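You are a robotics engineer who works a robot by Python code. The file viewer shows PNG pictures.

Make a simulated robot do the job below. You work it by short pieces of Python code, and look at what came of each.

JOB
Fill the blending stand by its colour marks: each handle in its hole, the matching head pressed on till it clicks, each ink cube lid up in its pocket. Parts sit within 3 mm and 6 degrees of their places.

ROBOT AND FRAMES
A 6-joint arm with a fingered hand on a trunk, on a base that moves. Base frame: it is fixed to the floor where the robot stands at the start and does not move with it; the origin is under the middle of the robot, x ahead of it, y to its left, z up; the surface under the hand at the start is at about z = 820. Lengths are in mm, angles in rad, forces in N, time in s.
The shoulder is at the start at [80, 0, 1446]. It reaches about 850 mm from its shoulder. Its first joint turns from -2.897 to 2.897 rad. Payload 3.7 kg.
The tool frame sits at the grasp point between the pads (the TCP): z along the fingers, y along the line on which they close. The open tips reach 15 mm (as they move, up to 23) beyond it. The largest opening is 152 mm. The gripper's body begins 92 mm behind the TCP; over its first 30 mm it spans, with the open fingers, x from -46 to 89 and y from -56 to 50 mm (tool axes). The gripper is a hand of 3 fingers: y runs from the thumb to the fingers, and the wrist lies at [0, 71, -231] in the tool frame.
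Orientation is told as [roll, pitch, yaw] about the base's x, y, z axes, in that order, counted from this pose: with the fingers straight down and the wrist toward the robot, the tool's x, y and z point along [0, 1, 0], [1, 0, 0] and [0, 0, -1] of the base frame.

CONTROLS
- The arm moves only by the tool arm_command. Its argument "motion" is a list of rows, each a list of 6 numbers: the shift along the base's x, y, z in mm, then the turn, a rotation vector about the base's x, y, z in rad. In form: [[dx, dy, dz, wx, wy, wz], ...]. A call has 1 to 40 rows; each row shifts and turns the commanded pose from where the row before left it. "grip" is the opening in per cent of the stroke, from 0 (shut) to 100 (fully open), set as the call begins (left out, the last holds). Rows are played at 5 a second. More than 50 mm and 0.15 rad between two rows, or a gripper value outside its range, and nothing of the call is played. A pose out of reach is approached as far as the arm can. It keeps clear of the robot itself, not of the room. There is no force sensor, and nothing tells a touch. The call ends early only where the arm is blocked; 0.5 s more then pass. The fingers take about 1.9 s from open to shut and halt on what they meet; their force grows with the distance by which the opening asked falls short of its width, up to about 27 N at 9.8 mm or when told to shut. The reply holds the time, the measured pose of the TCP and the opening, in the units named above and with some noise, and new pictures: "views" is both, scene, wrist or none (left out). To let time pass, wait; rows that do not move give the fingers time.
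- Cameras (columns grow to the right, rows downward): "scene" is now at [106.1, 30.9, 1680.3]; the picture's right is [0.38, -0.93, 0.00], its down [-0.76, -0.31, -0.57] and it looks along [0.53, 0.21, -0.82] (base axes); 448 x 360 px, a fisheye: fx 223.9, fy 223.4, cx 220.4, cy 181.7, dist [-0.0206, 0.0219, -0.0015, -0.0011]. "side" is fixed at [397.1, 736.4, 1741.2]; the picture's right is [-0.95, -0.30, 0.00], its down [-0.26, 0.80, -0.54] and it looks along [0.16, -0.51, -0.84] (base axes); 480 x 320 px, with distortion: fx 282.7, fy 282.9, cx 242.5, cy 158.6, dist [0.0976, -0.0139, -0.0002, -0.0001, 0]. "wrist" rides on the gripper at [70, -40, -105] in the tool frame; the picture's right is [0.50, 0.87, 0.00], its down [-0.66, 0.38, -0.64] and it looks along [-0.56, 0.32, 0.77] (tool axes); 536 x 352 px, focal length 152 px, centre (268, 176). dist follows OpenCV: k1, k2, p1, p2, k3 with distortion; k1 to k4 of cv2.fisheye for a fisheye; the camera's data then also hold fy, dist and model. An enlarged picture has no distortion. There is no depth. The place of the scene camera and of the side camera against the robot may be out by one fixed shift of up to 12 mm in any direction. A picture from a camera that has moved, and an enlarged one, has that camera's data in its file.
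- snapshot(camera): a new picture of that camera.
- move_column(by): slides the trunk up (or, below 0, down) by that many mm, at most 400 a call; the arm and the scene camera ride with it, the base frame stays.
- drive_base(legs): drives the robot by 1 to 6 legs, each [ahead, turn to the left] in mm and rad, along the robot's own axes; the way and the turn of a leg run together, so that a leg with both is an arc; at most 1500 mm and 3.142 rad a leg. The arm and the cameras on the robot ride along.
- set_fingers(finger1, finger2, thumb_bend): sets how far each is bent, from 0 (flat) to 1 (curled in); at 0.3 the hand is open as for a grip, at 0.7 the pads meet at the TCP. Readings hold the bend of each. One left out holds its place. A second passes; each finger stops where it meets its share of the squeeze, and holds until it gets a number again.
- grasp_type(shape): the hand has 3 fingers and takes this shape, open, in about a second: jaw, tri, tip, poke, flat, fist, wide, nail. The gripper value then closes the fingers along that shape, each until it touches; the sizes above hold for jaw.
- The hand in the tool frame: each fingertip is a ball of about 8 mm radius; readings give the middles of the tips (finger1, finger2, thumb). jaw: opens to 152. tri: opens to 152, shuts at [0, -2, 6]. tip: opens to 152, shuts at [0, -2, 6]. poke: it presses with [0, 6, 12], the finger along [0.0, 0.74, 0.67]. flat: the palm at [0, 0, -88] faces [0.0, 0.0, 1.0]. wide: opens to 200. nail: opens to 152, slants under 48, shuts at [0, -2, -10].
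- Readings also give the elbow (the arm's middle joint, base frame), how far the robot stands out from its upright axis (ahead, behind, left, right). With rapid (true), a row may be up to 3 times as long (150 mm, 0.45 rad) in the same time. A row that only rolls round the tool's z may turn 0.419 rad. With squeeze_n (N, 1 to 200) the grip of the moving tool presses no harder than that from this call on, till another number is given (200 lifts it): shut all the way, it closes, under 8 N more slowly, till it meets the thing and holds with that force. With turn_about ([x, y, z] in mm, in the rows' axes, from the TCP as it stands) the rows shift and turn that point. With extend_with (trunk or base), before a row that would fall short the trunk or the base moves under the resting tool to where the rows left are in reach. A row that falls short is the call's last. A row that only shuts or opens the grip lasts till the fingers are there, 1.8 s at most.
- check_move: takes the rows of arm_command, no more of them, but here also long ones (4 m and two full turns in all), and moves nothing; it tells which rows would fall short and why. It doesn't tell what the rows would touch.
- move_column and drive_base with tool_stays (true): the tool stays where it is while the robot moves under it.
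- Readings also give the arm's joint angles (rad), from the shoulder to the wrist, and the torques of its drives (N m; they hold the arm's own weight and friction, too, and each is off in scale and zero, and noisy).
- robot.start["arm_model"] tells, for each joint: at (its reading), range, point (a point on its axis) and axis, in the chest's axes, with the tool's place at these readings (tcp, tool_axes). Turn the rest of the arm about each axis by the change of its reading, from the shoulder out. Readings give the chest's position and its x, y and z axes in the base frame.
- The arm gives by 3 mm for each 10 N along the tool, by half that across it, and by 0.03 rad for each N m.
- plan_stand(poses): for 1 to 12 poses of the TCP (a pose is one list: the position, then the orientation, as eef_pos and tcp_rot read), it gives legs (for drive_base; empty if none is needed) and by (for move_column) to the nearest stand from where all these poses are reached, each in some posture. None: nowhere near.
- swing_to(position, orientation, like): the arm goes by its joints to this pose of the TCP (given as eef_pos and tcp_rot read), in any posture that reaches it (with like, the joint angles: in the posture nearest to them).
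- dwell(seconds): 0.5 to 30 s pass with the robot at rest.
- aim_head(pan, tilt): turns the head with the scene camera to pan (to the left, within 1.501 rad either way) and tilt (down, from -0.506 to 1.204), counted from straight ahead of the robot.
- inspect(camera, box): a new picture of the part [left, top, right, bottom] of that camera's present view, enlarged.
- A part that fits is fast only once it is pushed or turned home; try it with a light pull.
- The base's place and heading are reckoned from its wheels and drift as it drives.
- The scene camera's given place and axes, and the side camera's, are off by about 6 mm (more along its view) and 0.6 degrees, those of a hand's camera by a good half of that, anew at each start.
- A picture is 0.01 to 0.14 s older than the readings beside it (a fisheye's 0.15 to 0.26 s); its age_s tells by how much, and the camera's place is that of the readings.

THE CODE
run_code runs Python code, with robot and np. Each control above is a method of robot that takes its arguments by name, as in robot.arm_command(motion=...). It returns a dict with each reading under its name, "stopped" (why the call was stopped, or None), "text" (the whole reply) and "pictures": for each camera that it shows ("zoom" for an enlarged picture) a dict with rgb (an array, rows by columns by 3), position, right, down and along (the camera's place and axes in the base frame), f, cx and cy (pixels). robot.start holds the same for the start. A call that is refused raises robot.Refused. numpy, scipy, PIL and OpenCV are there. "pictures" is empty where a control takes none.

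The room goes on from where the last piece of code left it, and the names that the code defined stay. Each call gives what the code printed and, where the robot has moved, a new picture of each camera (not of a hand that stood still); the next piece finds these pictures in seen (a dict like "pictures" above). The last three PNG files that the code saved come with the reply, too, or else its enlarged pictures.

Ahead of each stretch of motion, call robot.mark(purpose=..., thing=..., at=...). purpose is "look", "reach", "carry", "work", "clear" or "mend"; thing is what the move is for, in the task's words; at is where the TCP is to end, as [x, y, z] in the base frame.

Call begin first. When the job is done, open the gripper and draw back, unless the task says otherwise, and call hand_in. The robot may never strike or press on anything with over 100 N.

Request:
begin()

```text
The code runs in /workdir/runs/start0.
time: 0.0
eef_pos: [536.4, -32.4, 922.3]
tcp_rot: [-0.001, 0.001, -0.001]
finger_gap: 151.7
shape: jaw
bend: [0.3, 0.3, 0.3]
fingertips: [[72.4, 42.1, 5.8], [-73.1, 42.9, 5.6], [1.0, -83.2, 5.8]]
joint angles: [0.061, 0.876, 0.0, 0.438, -0.044, -2.011, -0.065]
joint torques: [0.58, 15.92, -1.47, 4.56, -0.18, -0.64, 0.06]
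elbow: [366.4, -16.8, 1255.0]
trunk travel left (down, up): [-806.0, 34.0]
robot x, y, heading: [0.1, 3.1, -0.001]
stands out: [660.0, 268.0, 304.0, 304.0]
chest position: [-1.1, -0.3, 1445.6]
chest axes: [[1.0, 0.0, 0.0], [0.0, 1.0, 0.0], [0.0, 0.0, 1.0]]
head pan, tilt: [0.386, 0.963]
at 0 s; pictures: scene, wrist, side
```

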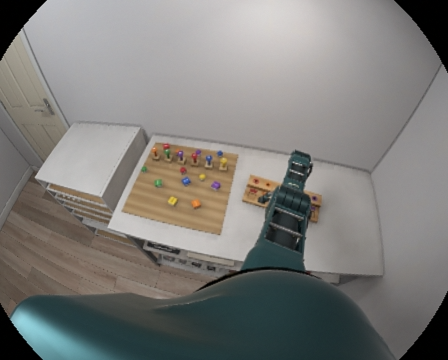

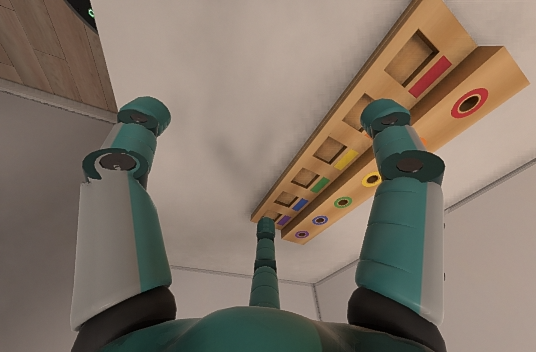

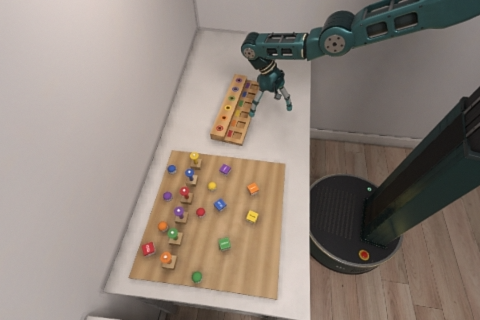

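```python
import json
from PIL import Image
print(robot.start.keys())
print(robot.start['arm_model'])
for k,v in robot.start['pictures'].items():
    print(k,{a:b for a,b in v.items() if a!='rgb'})
z1=robot.inspect(camera='side',box=[120,140,300,305])
z2=robot.inspect(camera='side',box=[195,60,285,155])
z3=robot.inspect(camera='scene',box=[120,135,245,240])
for z in (z1,z2,z3):
    v=z['pictures']['zoom']; print(v['rgb'].shape,{a:b for a,b in v.items() if a!='rgb'})
```

```text
dict_keys(['stopped', 'text', 'time', 'eef_pos', 'tcp_rot', 'finger_gap', 'shape', 'bend', 'fingertips', 'joint angles', 'joint torques', 'elbow', 'trunk travel left (down, up)', 'robot x, y, heading', 'stands out', 'chest position', 'chest axes', 'head pan, tilt', 'pictures', 'arm_model'])
{'at': [0.06091, 0.87563, 0.0, 0.43755, -0.04311, -2.0101, -0.0651], 'range': [[-2.86234, 2.86234], [-1.15192, 2.16421], [0.0, 0.0], [0.03491, 2.56563], [-2.86234, 2.86234], [-2.00713, 0.95993], [-3.00197, 3.00197]], 'point': [[79.9, 0.0, 98.3], [79.9, 0.0, 0.1], [158.4, -4.8, -65.5], [364.0, -17.3, -191.6], [435.9, -21.7, -246.8], [607.7, -32.2, -292.2], [562.7, -32.2, -345.8]], 'axis': [[0.0, 0.0, -1.0], [-0.0609, -0.9981, 0.0], [0.0, 0.0, 0.0], [-0.0609, -0.9981, 0.0], [0.9652, -0.0589, -0.2547], [-0.0498, -0.9979, 0.0418], [-0.6427, 0.0, -0.7661]], 'slides': [False, False, False, False, False, False, False], 'tcp': [537.0, -32.2, -522.7], 'tool_axes': [[0.0, 1.0, 0.0], [1.0, 0.0, 0.0001], [0.0001, 0.0, -1.0]]}
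scene {'position': array([ 106.1,   30.9, 1680.3]), 'right': array([ 0.3762, -0.9265,  0.    ]), 'down': array([-0.761 , -0.309 , -0.5705]), 'along': array([ 0.5285,  0.2146, -0.8213]), 'f': 223.9, 'cx': 220.4, 'cy': 181.7, 'fy': 223.4, 'dist': array([-0.0206,  0.0219, -0.0015, -0.0011]), 'model': 'fisheye', 'age_s': 0.239}
wrist {'position': array([ 496.9,   38. , 1027.7]), 'right': array([ 8.658e-01,  5.004e-01, -3.000e-04]), 'down': array([ 0.3833, -0.6629,  0.6432]), 'along': array([ 0.3216, -0.557 , -0.7656]), 'f': 152.5, 'cx': 268.0, 'cy': 176.0, 'age_s': 0.104}
side {'position': array([ 397.1,  736.4, 1741.2]), 'right': array([-0.9526, -0.3041,  0.    ]), 'down': array([-0.2567,  0.8043, -0.5359]), 'along': array([ 0.163 , -0.5105, -0.8443]), 'f': 282.7, 'cx': 242.5, 'cy': 158.6, 'fy': 282.9, 'dist': array([ 0.0976, -0.0139, -0.0002, -0.0001,  0.    ]), 'model': 'radial', 'age_s': 0.103}
(320, 480, 3) {'position': array([ 397.1,  736.4, 1741.2]), 'right': array([-0.9526, -0.3041,  0.    ]), 'down': array([-0.2567,  0.8043, -0.5359]), 'along': array([ 0.163 , -0.5105, -0.8443]), 'f': 560.7, 'cx': 302.5, 'cy': 36.7, 'age_s': 0.103}
(320, 480, 3) {'position': array([ 397.1,  736.4, 1741.2]), 'right': array([-0.9526, -0.3041,  0.    ]), 'down': array([-0.2567,  0.8043, -0.5359]), 'along': array([ 0.163 , -0.5105, -0.8443]), 'f': 964.1, 'cx': 248.3, 'cy': 332.1, 'age_s': 0.103}
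(448, 448, 3) {'position': array([ 106.1,   30.9, 1680.3]), 'right': array([ 0.3762, -0.9265,  0.    ]), 'down': array([-0.761 , -0.309 , -0.5705]), 'along': array([ 0.5285,  0.2146, -0.8213]), 'f': 735.7, 'cx': 364.7, 'cy': 202.0, 'age_s': 0.239}
at 0 s; pictures: 002_zoom.png, 003_zoom.png, 004_zoom.png
```

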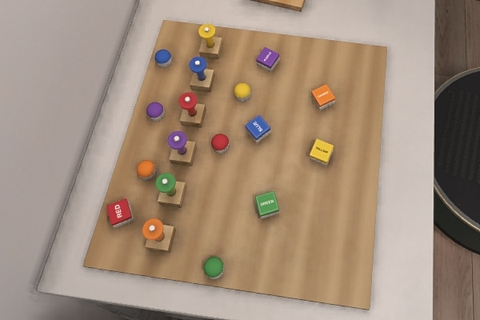

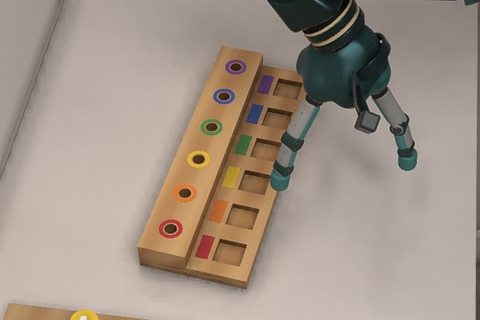

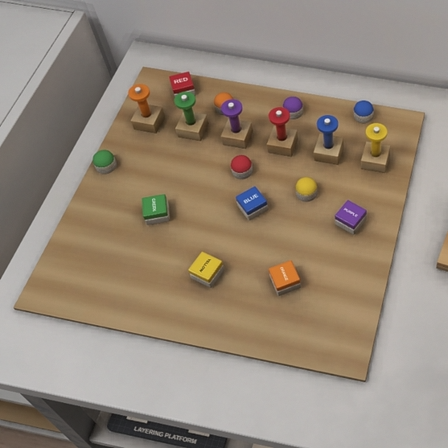

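```python
import cv2, os
def zoom(cam,box):
    return robot.inspect(camera=cam,box=[float(b) for b in box])['pictures']['zoom']
def save(img,name,scale=1):
    a=img['rgb'] if isinstance(img,dict) else img
    im=Image.fromarray(np.ascontiguousarray(a).astype(np.uint8))
    if scale!=1: im=im.resize((int(im.width*scale),int(im.height*scale)),Image.BICUBIC)
    im.save(name)
sA=zoom('scene',[140,136,188,184])
sB=zoom('scene',[185,140,233,188])
dA=zoom('side',[135,215,225,290])
save(sA,'a.png',2);save(sB,'b.png',2);save(dA,'c.png',2)
```

```text
at 0 s; pictures: a.png, b.png, c.png
```

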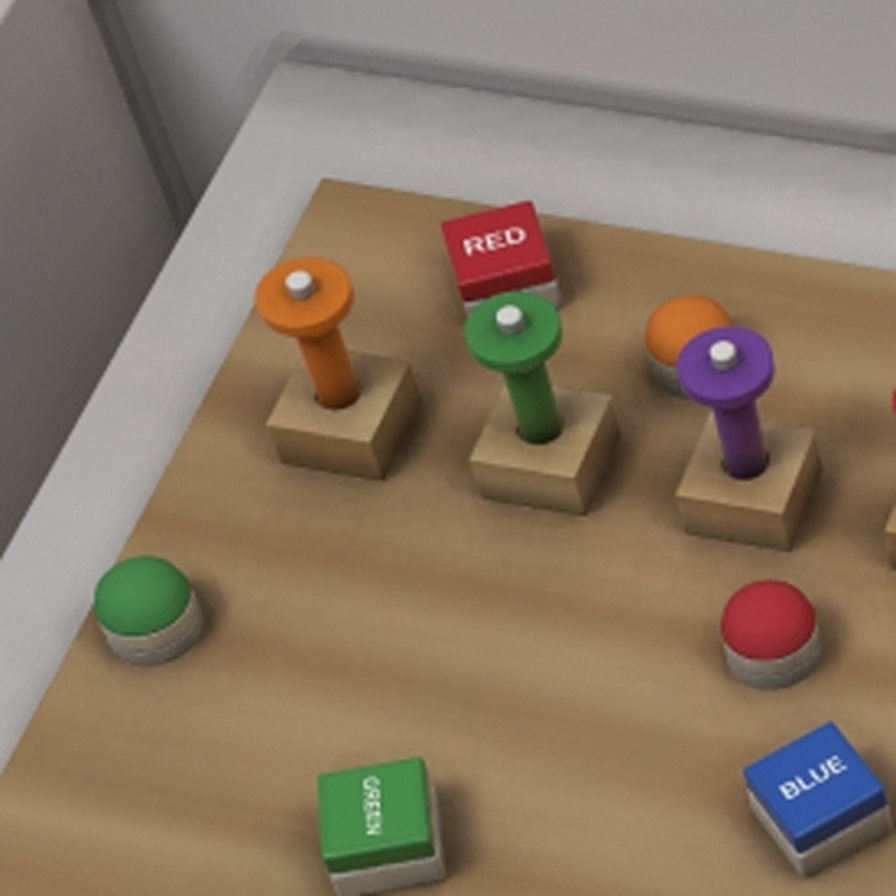

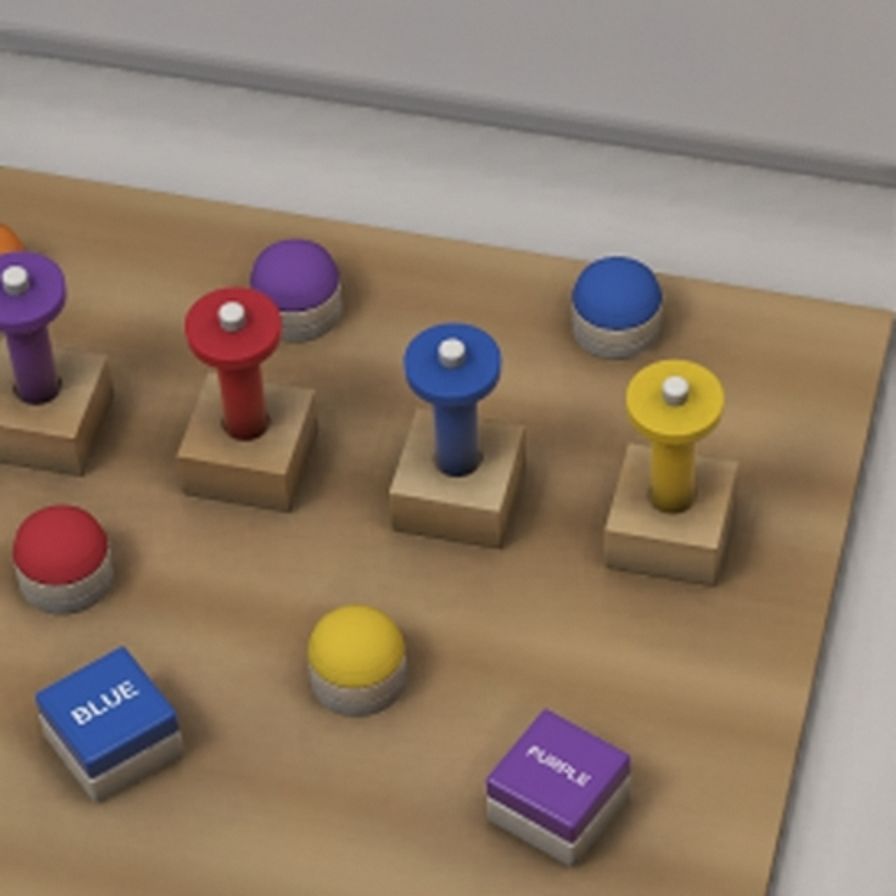

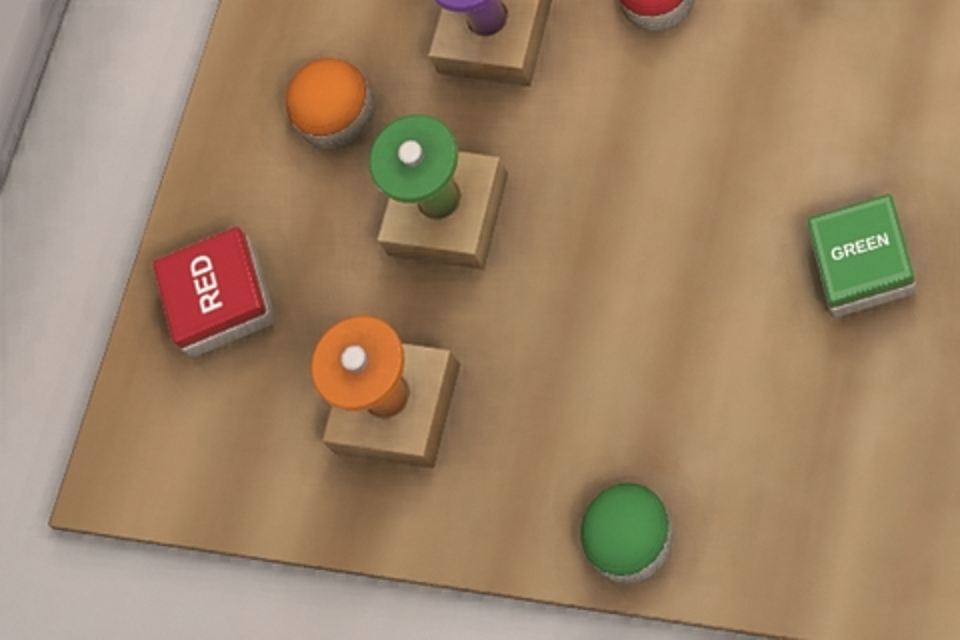

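```python
dS1=zoom('side',[200,102,262,150])
dS2=zoom('side',[208,68,270,116])
wS1=zoom('wrist',[360,0,536,140])
wS2=zoom('wrist',[240,130,400,255])
save(dS1,'a.png',2);save(dS2,'b.png',2)
Image.fromarray(np.vstack([wS1['rgb'],wS2['rgb']])).resize((wS1['rgb'].shape[1]*2,wS1['rgb'].shape[0]*4),Image.BICUBIC).save('c.png')
print(wS1['rgb'].shape,{a:b for a,b in wS1.items() if a!='rgb'})
```

```text
(352, 536, 3) {'position': array([ 496.9,   38. , 1027.7]), 'right': array([ 8.658e-01,  5.004e-01, -3.000e-04]), 'down': array([ 0.3833, -0.6629,  0.6432]), 'along': array([ 0.3216, -0.557 , -0.7656]), 'f': 383.3, 'cx': -137.8, 'cy': 442.5, 'age_s': 0.104}
at 0 s; pictures: a.png, b.png, c.png
```

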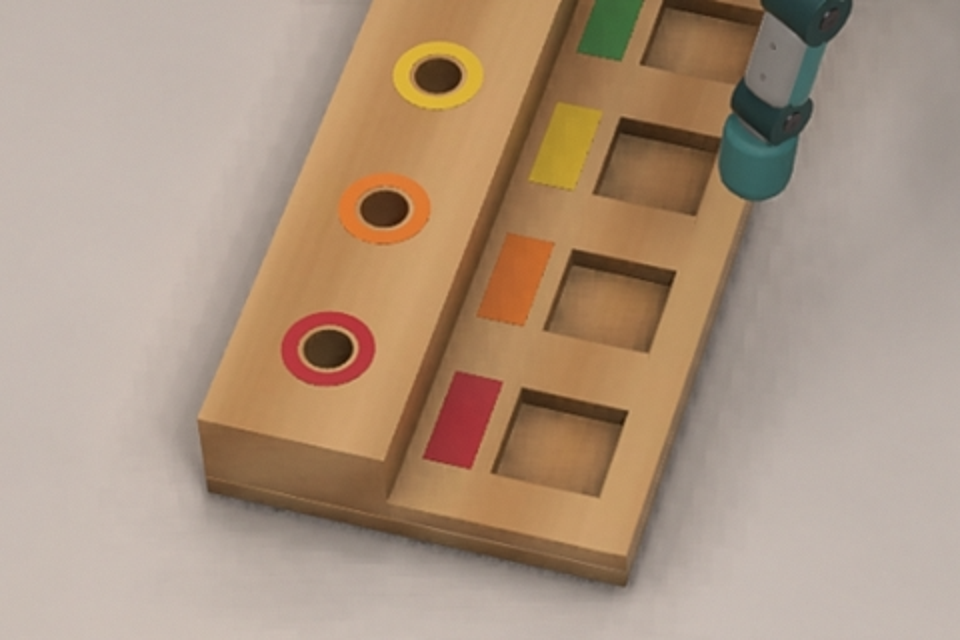

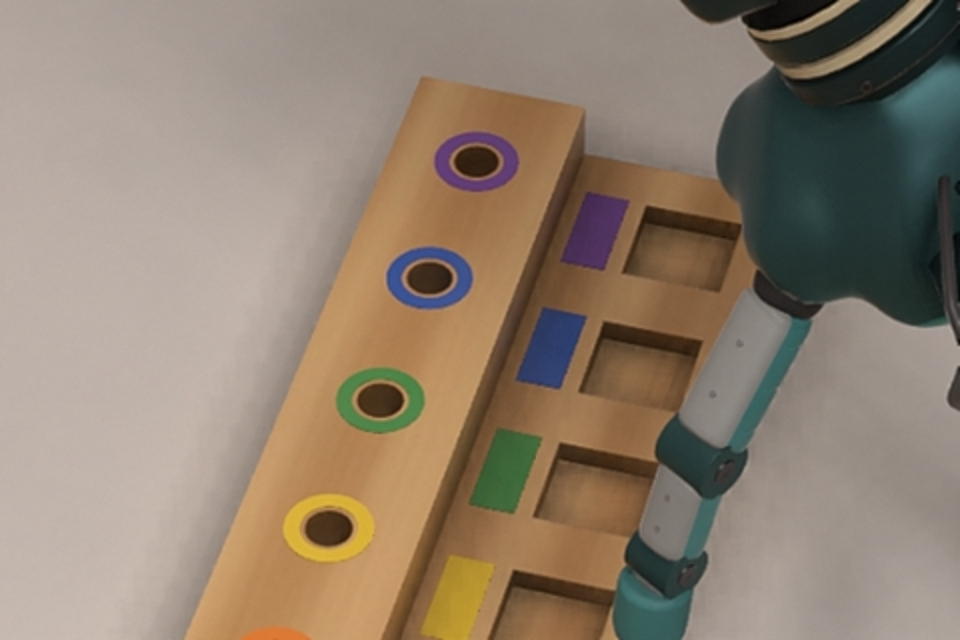

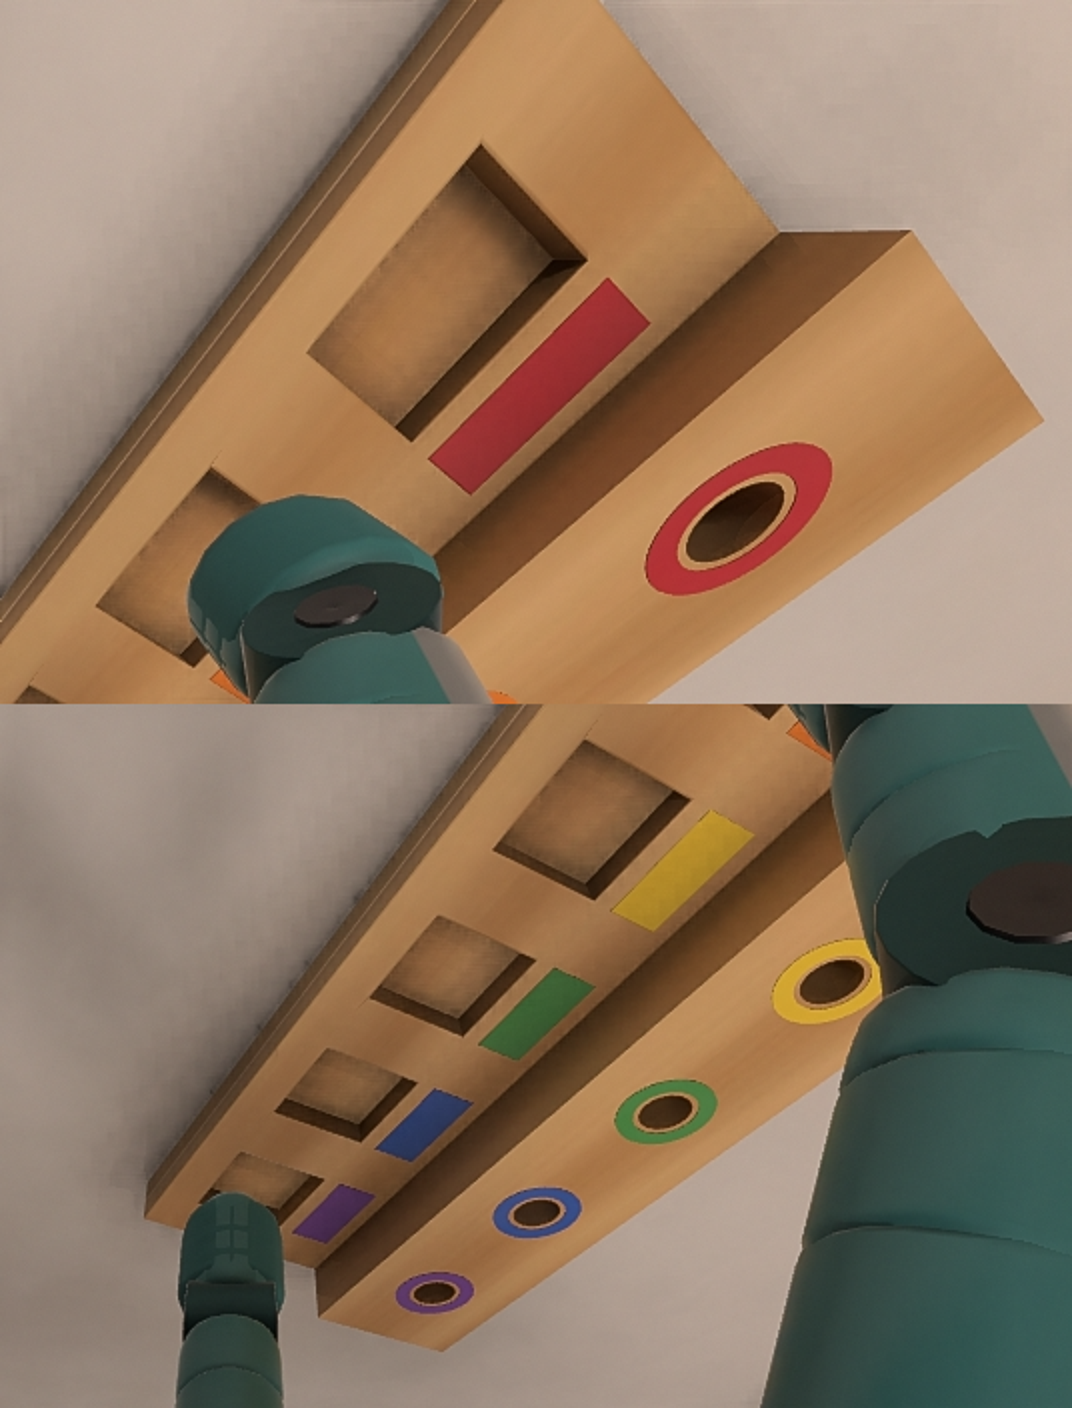

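```python
from scipy.spatial.transform import Rotation as Rot
from scipy.optimize import least_squares
np.set_printoptions(precision=2,suppress=True,linewidth=150)
def Rcam(p):
    R=np.array([p['right'],p['down'],p['along']],float).T
    u,s,vt=np.linalg.svd(R); return u@vt
def ray(p,uv):
    d=np.array([(uv[0]-p['cx'])/p['f'],(uv[1]-p['cy'])/p['f'],1.0])
    d=Rcam(p)@d
    return np.array(p['position'],float),d/np.linalg.norm(d)
def proj(p,X):
    X=np.atleast_2d(X); c=(X-np.array(p['position']))@Rcam(p)
    return np.c_[c[:,0]/c[:,2]*p['f']+p['cx'],c[:,1]/c[:,2]*p['f']+p['cy']]
def onz(p,uv,z):
    o,d=ray(p,uv); return o+d*(z-o[2])/d[2]
def tri(obs):
    A=np.zeros((3,3));b=np.zeros(3)
    rs=[ray(p,uv) for p,uv in obs]
    for o,d in rs:
        M=np.eye(3)-np.outer(d,d);A+=M;b+=M@o
    X=np.linalg.solve(A,b)
    return X,[round(float(np.linalg.norm(np.cross(X-o,d))),1) for o,d in rs]
h=lambda u,v:((u-0.5)/2,(v-0.5)/2)
h2=lambda u,v:((u-0.5)/2,(v-704-0.5)/2)
print('red hole',tri([(dS1,h(328,348)),(wS1,h(737,521))]))
print('yel hole',tri([(dS1,h(438,75)),(wS2,h2(832,982))]))
print('grn hole',tri([(dS2,h(380,400)),(wS2,h2(665,1112))]))
print('blu hole',tri([(dS2,h(429,278)),(wS2,h2(537,1213))]))
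print('pur hole',tri([(dS2,h(476,161)),(wS2,h2(435,1293))]))
for n,a,b in [('c1',(522,389),(412,441)),('c2',(629,410),(307,352)),('c3',(600,497),(482,143)),('c4',(492,473),(587,260)),('top1',(198,418),(1044,420)),('top2',(385,460),(911,230)),('step',(388,498),(779,233))]:
    print(n,tri([(dS1,h(*a)),(wS1,h(*b))]))
print('stud or',tri([(sA,h(299,281)),(dA,h(353,356))]))
print('stud gr',tri([(sA,h(509,316)),(dA,h(410,151))]))
print('disc or',tri([(sA,h(304,292)),(dA,h(357,361))]))
print('blocktop hole or',tri([(sA,h(337,395)),(dA,h(388,397))]))
print('block corner or',tri([(sA,h(268,424)),(dA,h(431,454))]))
print('block corner or low',tri([(sA,h(281,462)),(dA,h(434,466))]))
print('mat corner',tri([(sA,h(324,179)),(dA,h(50,524))]))
print('red cube c',tri([(sA,h(443,219)),(dA,h(178,340))]))
print('green cube',tri([(sA,h(373,808)),(dA,h(860,247))]))
```

```text
red hole (array([693.34, 100.9 , 865.49]), [1.8, 1.8])
yel hole (array([699.72, -12.66, 863.27]), [0.8, 0.8])
grn hole (array([703.13, -70.27, 861.75]), [0.2, 0.2])
blu hole (array([ 705.93, -127.56,  861.22]), [0.6, 0.6])
pur hole (array([ 708.11, -184.23,  861.42]), [1.3, 1.3])
c1 (array([639.98,  82.  , 844.1 ]), [1.7, 1.7])
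c2 (array([606.5 ,  80.38, 844.89]), [2.1, 2.1])
c3 (array([604.72, 113.73, 845.56]), [2.0, 2.0])
c4 (array([637.96, 114.98, 845.2 ]), [1.8, 1.8])
top1 (array([720.31, 136.67, 865.75]), [1.7, 1.7])
top2 (array([663.35, 134.31, 865.68]), [1.8, 1.8])
step (array([663.45, 133.81, 846.15]), [2.2, 2.2])
stud or (array([666.75, 610.32, 904.24]), [0.9, 0.9])
stud gr (array([678.78, 541.51, 903.78]), [0.6, 0.6])
disc or (array([666.85, 610.42, 898.75]), [0.5, 0.5])
blocktop hole or (array([666.25, 611.18, 850.51]), [1.0, 1.0])
block corner or (array([644.22, 623.83, 852.93]), [0.0, 0.0])
block corner or low (array([646.02, 625.1 , 832.65]), [1.1, 1.1])
mat corner (array([765.01, 682.88, 831.69]), [1.0, 1.0])
red cube c (array([743.87, 616.41, 856.12]), [0.1, 0.1])
green cube (array([527.07, 512.32, 851.58]), [0.9, 0.9])
at 0 s; pictures: none, as the robot has not moved
```

```python
e1=zoom('side',[270,110,480,320])
e2=zoom('scene',[90,200,290,300])
save(e1,'a.png',2);save(e2,'b.png',2)
dF=zoom('side',[0,0,480,320]); save(dF,'c.png',2)
for p in (e1,e2,dF): print({a:b for a,b in p.items() if a in('f','cx','cy')})
import inspect as _i
print([m for m in dir(robot) if not m.startswith('_')])
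```

```text
{'f': 441.0, 'cx': 108.7, 'cy': 75.4}
{'f': 404.6, 'cx': 302.6, 'cy': 69.5}
{'f': 291.0, 'cx': 242.1, 'cy': 158.5}
['Refused', 'start']
at 0 s; pictures: a.png, b.png, c.png
```

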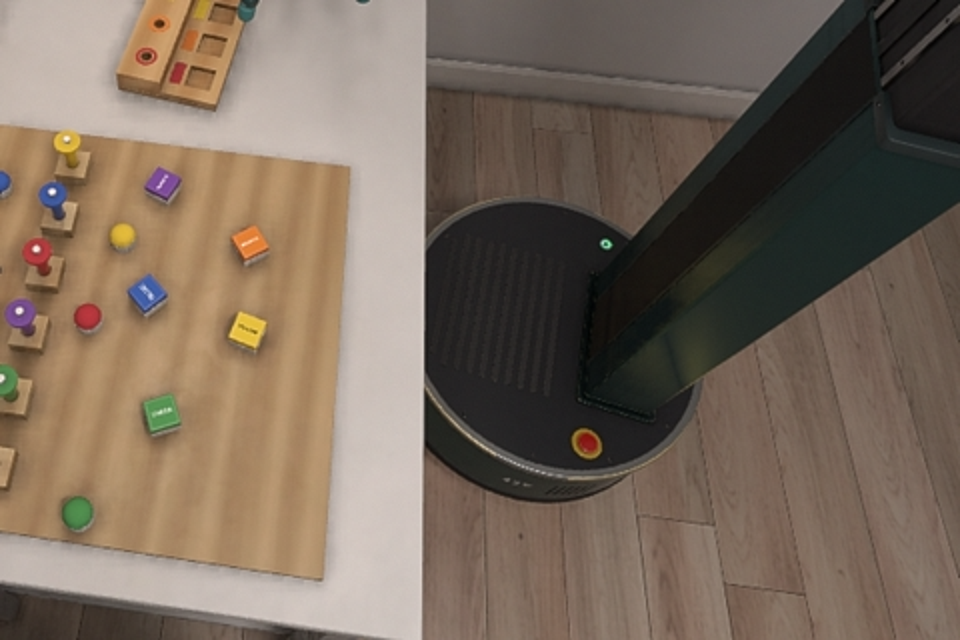

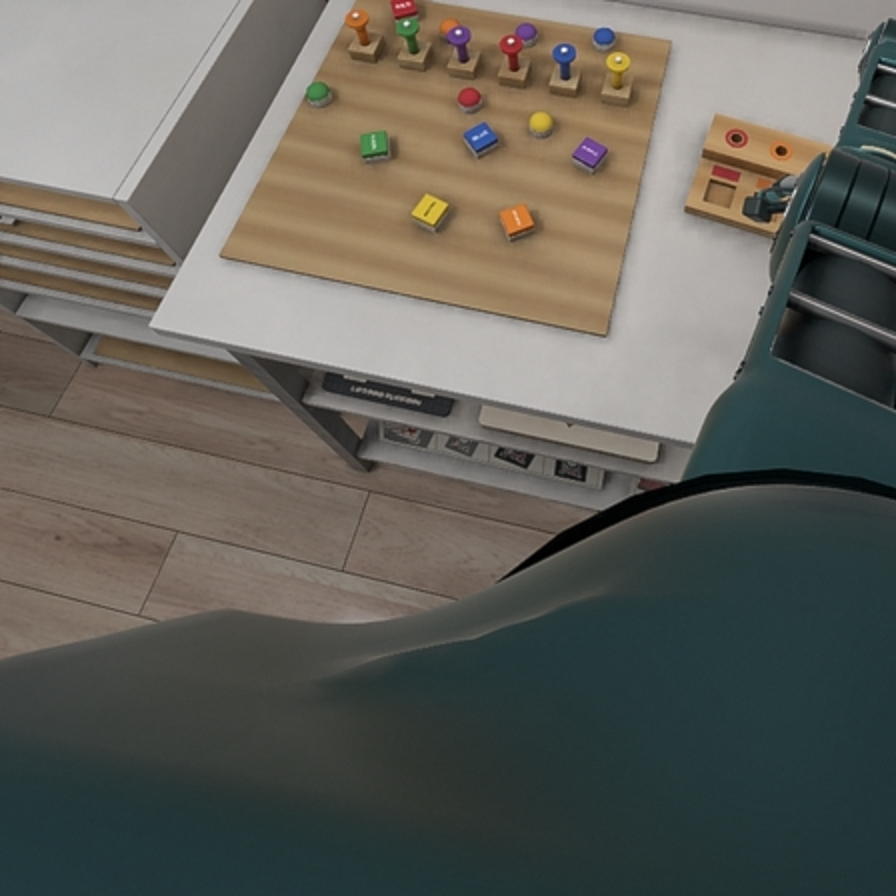

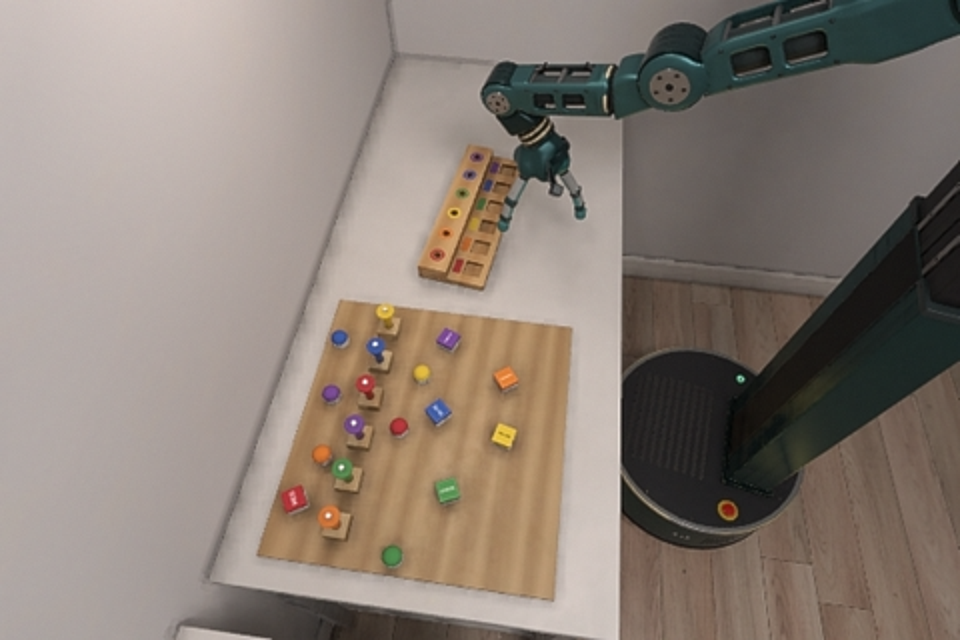

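```python
print('table edge side',onz(dF,h(622,130),825),onz(dF,h(620,630),825))
print('table edge scene',onz(e2,h(150,326),825),onz(e2,h(690,443),825))
print('table back',onz(dF,h(212,581),825),onz(dF,h(398,55),825))
print('leg foot',onz(e2,h(362,471),0),'shelf low front',onz(e2,h(372,462),60),onz(e2,h(600,506),60))
o,d=ray(e2,h(228,350)); 
f0=onz(e2,h(362,471),0)
print('leg top', [ (o+d*t) for t in [(f0[0]-o[0])/d[0]]])
print('base rim', [onz(e1,h(*p),300) for p in [(528,198),(560,478),(700,400),(425,255),(425,390)]])
# rough part positions
M=z3['pictures']['zoom']; D=z1['pictures']['zoom']
rough={}
for n,a,b in [('Ho',(139,90),(153,229)),('Hg',(184,98),(166,183)),('Hp',(231,106),(177,140)),('Hr',(279,115),(187,101)),('Hb',(327,123),(198,65)),('Hy',(376,132),(207,32)),
 ('Dg',(103,158),(213,266)),('Do',(224,100),(145,169)),('Dp',(293,104),(154,109)),('Db',(363,108),(162,56)),('Dr',(241,163),(219,142)),('Dy',(306,186),(242,90)),
 ('Cr',(181,80),(119,211)),('Cg',(154,205),(267,203)),('Cb',(251,200),(258,126)),('Cp',(351,213),(267,56)),('Cy',(205,266),(321,150)),('Co',(284,273),(323,95))]:
    X,e=tri([(M,a),(D,b)]); rough[n]=X; print(n,X,e)
```

```text
table edge side [ 425.69 -411.32  825.  ] [238.2  615.53 825.  ]
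table edge scene [232.94 628.01 825.  ] [339.34  32.72 825.  ]
table back [812.77 733.13 825.  ] [1036.75 -522.51  825.  ]
leg foot [270.94 615.52   0.  ] shelf low front [286.27 585.67  60.  ] [378.08 152.75  60.  ]
leg top [array([270.94, 633.61, 648.96])]
base rim [array([  90.68, -212.94,  300.  ]), array([-19.74, 279.58, 300.  ]), array([-225.64,   84.96,  300.  ]), array([252.73, -37.73, 300.  ]), array([207.46, 205.79, 300.  ])]
Ho [666.79 610.5  900.62] [0.8, 0.8]
Hg [677.84 542.52 900.5 ] [0.6, 0.6]
Hp [690.93 473.59 899.28] [0.2, 0.2]
Hr [704.64 404.59 895.67] [0.3, 0.3]
Hb [715.11 335.5  896.42] [0.4, 0.4]
Hy [727.75 266.56 893.89] [0.3, 0.3]
Dg [572.38 625.18 848.53] [1.1, 1.1]
Do [738.16 519.47 845.95] [0.2, 0.2]
Dp [770.25 417.57 847.24] [0.9, 0.9]
Db [802.93 315.84 847.41] [1.2, 1.2]
Dr [639.94 438.86 845.73] [0.4, 0.4]
Dy [638.03 335.37 845.81] [0.5, 0.5]
Cr [743.07 595.41 855.17] [0.2, 0.2]
Cg [527.07 512.52 851.37] [0.6, 0.6]
Cb [585.51 393.68 850.49] [1.1, 1.1]
Cp [617.74 258.05 849.84] [1.0, 1.0]
Cy [470.61 401.67 849.09] [1.2, 1.2]
Co [497.9  302.42 849.84] [0.3, 0.3]
at 0 s; pictures: none, as the robot has not moved
```

```python
AM=robot.start['arm_model']
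q0=np.array(AM['at']); PT=np.array(AM['point']); AX=np.array(AM['axis']); RNG=np.array(AM['range'])
JI=[0,1,3,4,5,6]
for i in JI: AX[i]/=np.linalg.norm(AX[i])
R0=np.array([[0,1,0],[1,0,0],[0,0,-1.]]).T
def fk(q):
    p=np.array(AM['tcp'],float); R=np.array(AM['tool_axes'],float).T
    for i in JI[::-1]:
        M=Rot.from_rotvec(AX[i]*(q[i]-q0[i])).as_matrix()
        p=PT[i]+M@(p-PT[i]); R=M@R
    return p,R
def Rt(rpy): return Rot.from_euler('xyz',rpy).as_matrix()@R0
def ik(p,R,chest,head,qi):
    Rz=Rot.from_euler('z',head).as_matrix()
    pl=Rz.T@(np.array(p)-np.array(chest)); Rl=Rz.T@R
    def f(x):
        q=np.zeros(7);q[JI]=x
        a,B=fk(q)
        return np.r_[a-pl,200*Rot.from_matrix(B@Rl.T).as_rotvec()]
    s=least_squares(f,np.clip(np.array(qi)[JI],RNG[JI,0]+1e-3,RNG[JI,1]-1e-3),bounds=(RNG[JI,0],RNG[JI,1]),xtol=1e-6,ftol=1e-6)
    q=np.zeros(7);q[JI]=s.x
    return q,np.linalg.norm(s.fun)
print(np.linalg.norm(PT[3]-PT[1]),np.linalg.norm(PT[5]-PT[3]))
for e in (0.035,0.3,0.5,0.8):
    M=Rot.from_rotvec(AX[3]*(e-q0[3])).as_matrix()
    print(e,np.linalg.norm(PT[3]+M@(PT[5]-PT[3])-PT[1]))
q=q0.copy()
for y in np.arange(0,3.6,0.3):
    q,e=ik([560,0,950],Rt([0,0,y]),[0,0,1200],0,q); print(round(y,1),q,round(e,2))
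TH=0.18; U=np.array([np.cos(TH),np.sin(TH),0]); V=np.array([-np.sin(TH),np.cos(TH),0])
for n,X in rough.items(): print(n,round(X@U),round(X@V))
print(robot.plan_stand(poses=[[803,316,838,0,0,3.0]])['text'])
print(robot.plan_stand(poses=[[803,316,838,0,0,3.0],[708,-184,920,0,0,2.4],[738,519,838,0,0,3.1]])['text'])
```

```text
343.16321189777904 264.06828662298705
0.035 604.2298288036503
0.3 606.9226196354391
0.5 602.0255388286108
0.8 583.6331015426026
0.0 [-0.    1.44  0.    0.03  0.   -2.01 -0.  ] 111.18
0.3 [-0.01  1.45  0.    0.03 -0.23 -2.01 -0.45] 104.15
0.6 [-0.03  1.46  0.    0.03 -0.41 -2.01 -0.8 ] 87.36
0.9 [-0.07  1.48  0.    0.03 -0.55 -2.01 -1.06] 69.47
1.2 [-0.11  1.49  0.    0.03 -0.66 -2.01 -1.27] 62.58
1.5 [-0.14  1.5   0.    0.03 -0.71 -1.93 -1.5 ] 73.18
1.8 [-0.14  1.5   0.    0.03 -0.71 -1.79 -1.74] 86.44
2.1 [-0.13  1.51  0.    0.03 -0.65 -1.65 -2.  ] 99.47
2.4 [-0.11  1.52  0.    0.03 -0.54 -1.52 -2.29] 111.05
2.7 [-0.07  1.52  0.    0.03 -0.36 -1.41 -2.61] 119.83
3.0 [-0.03  1.53  0.    0.03 -0.12 -1.35 -2.97] 124.54
3.3 [-0.07  1.53  0.    0.03 -0.13 -1.34 -3.  ] 135.69
Ho 765 481
Hg 764 412
Hp 765 342
Hr 766 272
Hb 764 202
Hy 764 132
Dg 675 513
Do 819 379
Dp 833 273
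Db 847 167
Dr 708 317
Dy 688 216
Cr 838 453
Cg 610 410
Cb 647 282
Cp 654 143
Cy 535 311
Co 544 208
legs: None
by: None
legs: None
by: None
at 0 s; pictures: scene, wrist, side
```

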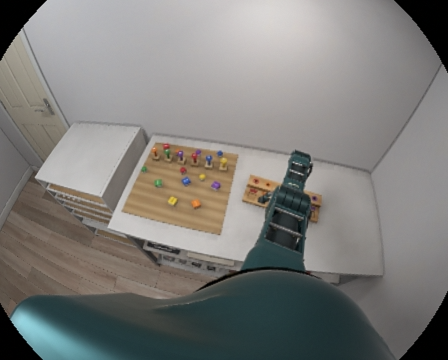

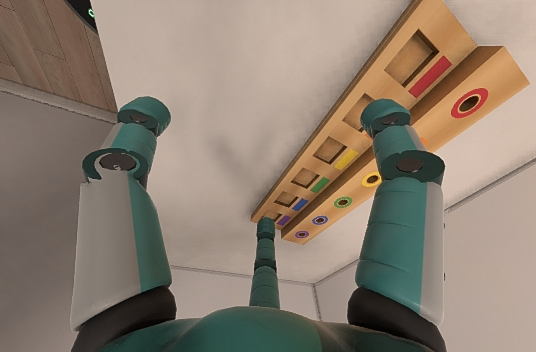

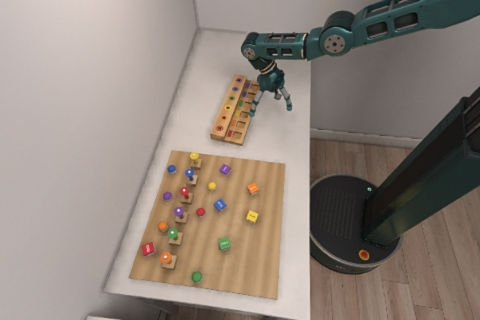

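```python
LO=RNG[JI,0].copy(); HI=RNG[JI,1].copy(); LO[2]=0.215
def ik(p,R,chest,head,qi):
    Rz=Rot.from_euler('z',head).as_matrix()
    pl=Rz.T@(np.array(p)-np.array(chest)); Rl=Rz.T@R
    def f(x):
        q=np.zeros(7);q[JI]=x
        a,B=fk(q)
        return np.r_[a-pl,200*Rot.from_matrix(B@Rl.T).as_rotvec()]
    x0=np.array(qi)[JI].copy(); x0[2]=max(x0[2],0.7)
    s=least_squares(f,np.clip(x0,LO+1e-3,HI-1e-3),bounds=(LO,HI),xtol=1e-6,ftol=1e-6)
    q=np.zeros(7);q[JI]=s.x
    return q,np.linalg.norm(s.fun)
q=q0.copy()
for y in np.arange(0,3.6,0.3):
    q,e=ik([560,0,950],Rt([0,0,y]),[0,0,1200],0,q); print(round(y,1),q,round(e,2))
for name,P in [('Hy',[728,267,890]),('Do',[738,519,838]),('Db',[803,316,838]),('Dr',[640,439,838]),('hole',[708,-184,900])]:
    for yaw in (0,1.5,2.6,2.9,-2.6):
        r=robot.plan_stand(poses=[P+[0,0,yaw]]); print(name,yaw,r['text'].replace('\n',' '))
```

```text
0.0 [ 0.    1.34  0.    0.22 -0.   -2.01 -0.  ] 140.49
0.3 [ 0.    1.35  0.    0.22 -0.25 -2.01 -0.52] 132.12
0.6 [-0.02  1.37  0.    0.22 -0.45 -2.01 -0.9 ] 112.35
0.9 [-0.06  1.39  0.    0.22 -0.59 -2.01 -1.17] 89.61
1.2 [-0.1   1.4   0.    0.22 -0.68 -2.01 -1.39] 73.46
1.5 [-0.14  1.42  0.    0.22 -0.74 -2.01 -1.58] 75.13
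1.8 [-0.18  0.79  0.    1.63 -0.91 -2.01 -2.28] 39.53
2.1 [-0.15  0.77  0.    1.73 -0.76 -2.01 -2.48] 16.16
2.4 [-0.11  0.76  0.    1.82 -0.56 -2.01 -2.68] 0.02
2.7 [-0.07  0.74  0.    1.88 -0.35 -1.96 -2.87] 0.0
3.0 [-0.02  0.73  0.    1.91 -0.1  -1.94 -3.  ] 11.64
3.3 [ 0.07  0.72  0.    1.93  0.19 -1.96 -3.  ] 50.87
Hy 0 legs: None by: None
Hy 1.5 legs: None by: None
Hy 2.6 legs: [[0.0, 0.785], [106.1, 0.0], [0.0, -0.785]] by: -300.0
Hy 2.9 legs: [[0.0, 0.785], [106.1, 0.0], [0.0, -0.785]] by: -300.0
Hy -2.6 legs: [[0.0, 0.785], [106.1, 0.0], [0.0, -0.785]] by: -300.0
Do 0 legs: None by: None
Do 1.5 legs: None by: None
Do 2.6 legs: None by: None
Do 2.9 legs: None by: None
Do -2.6 legs: None by: None
Db 0 legs: None by: None
Db 1.5 legs: None by: None
Db 2.6 legs: None by: None
Db 2.9 legs: None by: None
Db -2.6 legs: None by: None
Dr 0 legs: None by: None
Dr 1.5 legs: [[0.0, -1.571], [-450.0, 0.0], [0.0, 1.571]] by: -300.0
Dr 2.6 legs: [[0.0, -1.571], [-450.0, 0.0], [0.0, 1.571]] by: -400.0
Dr 2.9 legs: [[0.0, -1.571], [-375.0, 0.0], [0.0, 1.571]] by: -400.0
Dr -2.6 legs: [[0.0, -1.571], [-375.0, 0.0], [0.0, 1.571]] by: -400.0
hole 0 legs: None by: None
hole 1.5 legs: [[0.0, -0.785], [106.1, 0.0], [0.0, 0.785]] by: -300.0
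hole 2.6 legs: [[0.0, -0.785], [106.1, 0.0], [0.0, 0.785]] by: -300.0
hole 2.9 legs: [[0.0, -1.107], [167.7, 0.0], [0.0, 1.107]] by: -300.0
hole -2.6 legs: [[0.0, -1.107], [167.7, 0.0], [0.0, 1.107]] by: -300.0
at 0 s; pictures: scene, wrist, side
```

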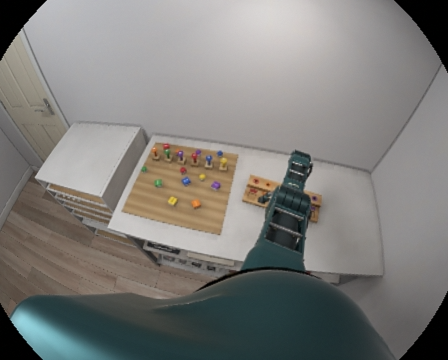

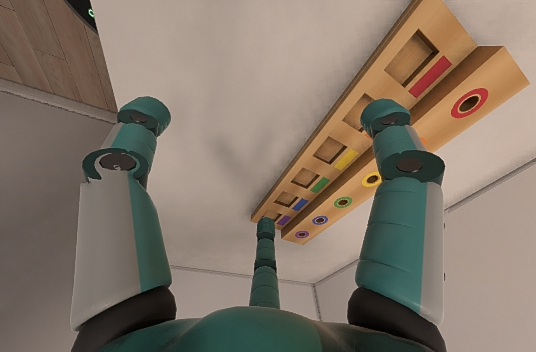

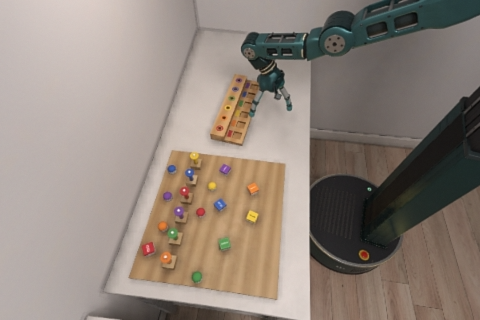

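```python
e3=zoom('scene',[125,225,195,285])
e4=zoom('scene',[185,235,255,290])
e5=zoom('side',[300,165,420,285])
save(e3,'a.png',2);save(e4,'b.png',2);save(e5,'c.png',2)
```

```text
at 0 s; pictures: a.png, b.png, c.png
```

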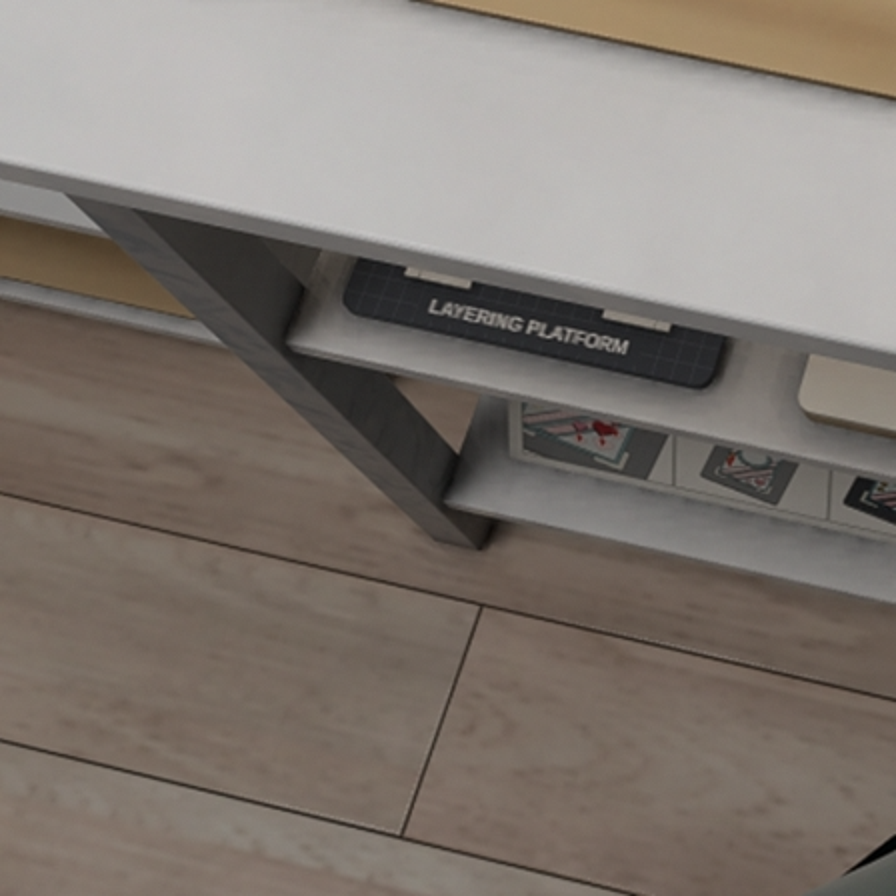

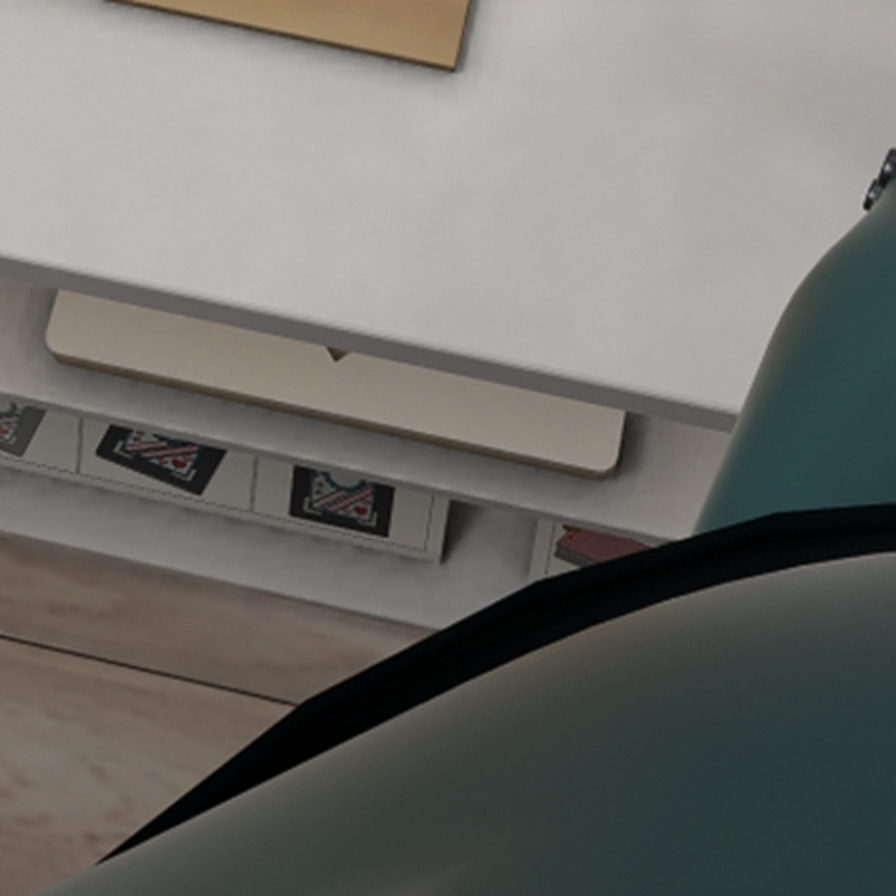

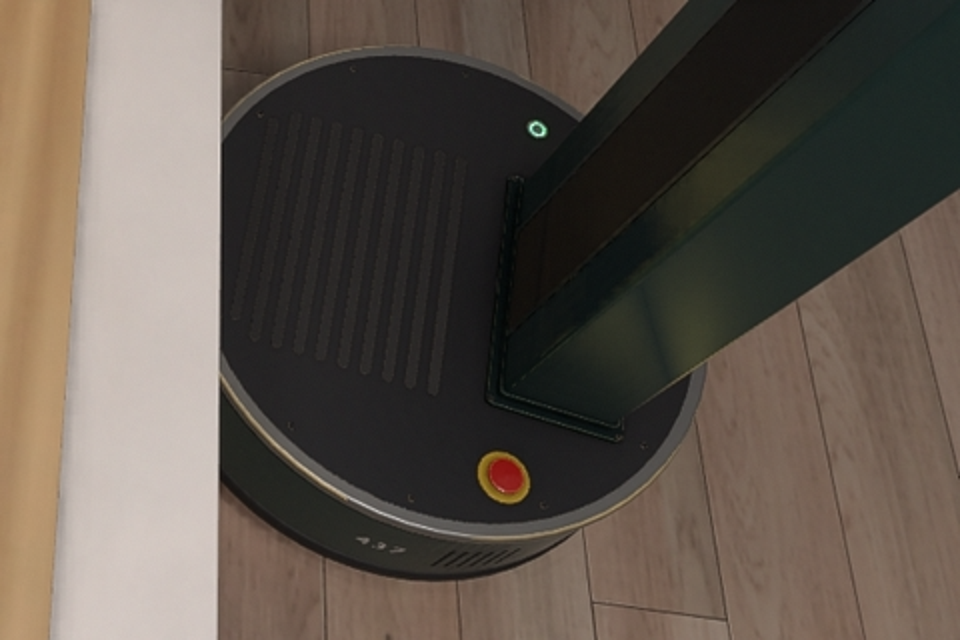

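```python
def uv(X): return np.array([X@U,X@V,X[2]])
f0=onz(e3,h(479,549),0); print('foot',uv(f0),uv(onz(e3,h(433,539),0)))
for p in [(446,502),(289,347),(135,210)]:
    o,d=ray(e3,h(*p)); t=(f0@V-o@V)/(d@V); print(uv(o+d*t))
for p in [(0,531),(435,628)]: print('low shelf',uv(onz(e4,h(*p),130)))
rim=[(225,116),(290,62),(380,45),(470,57),(560,100),(706,372),(690,440),(630,502),(540,534),(440,533),(350,502),(270,445),(222,385)]
for z in (200,230,250,280):
    P=np.array([onz(e5,h(*p),z)[:2] for p in rim])
    s=least_squares(lambda x:np.linalg.norm(P-x[:2],axis=1)-x[2],[0,0,250]); print(z,s.x,np.abs(s.fun).max())
```

```text
foot [377.79 543.     0.  ] [377.49 575.87   0.  ]
[384.73 543.    98.94]
[384.55 543.   428.02]
[379.57 543.   647.6 ]
low shelf [379.33 327.71 130.  ]
low shelf [380.02  78.17 130.  ]
200 [ -1.96 -19.76 272.47] 4.921251507939985
230 [  5.81  -5.04 267.16] 4.825455629823807
250 [ 10.99   4.77 263.63] 4.761593247343285
280 [ 18.76  19.49 258.32] 4.665799764598717
at 0 s; pictures: none, as the robot has not moved
```

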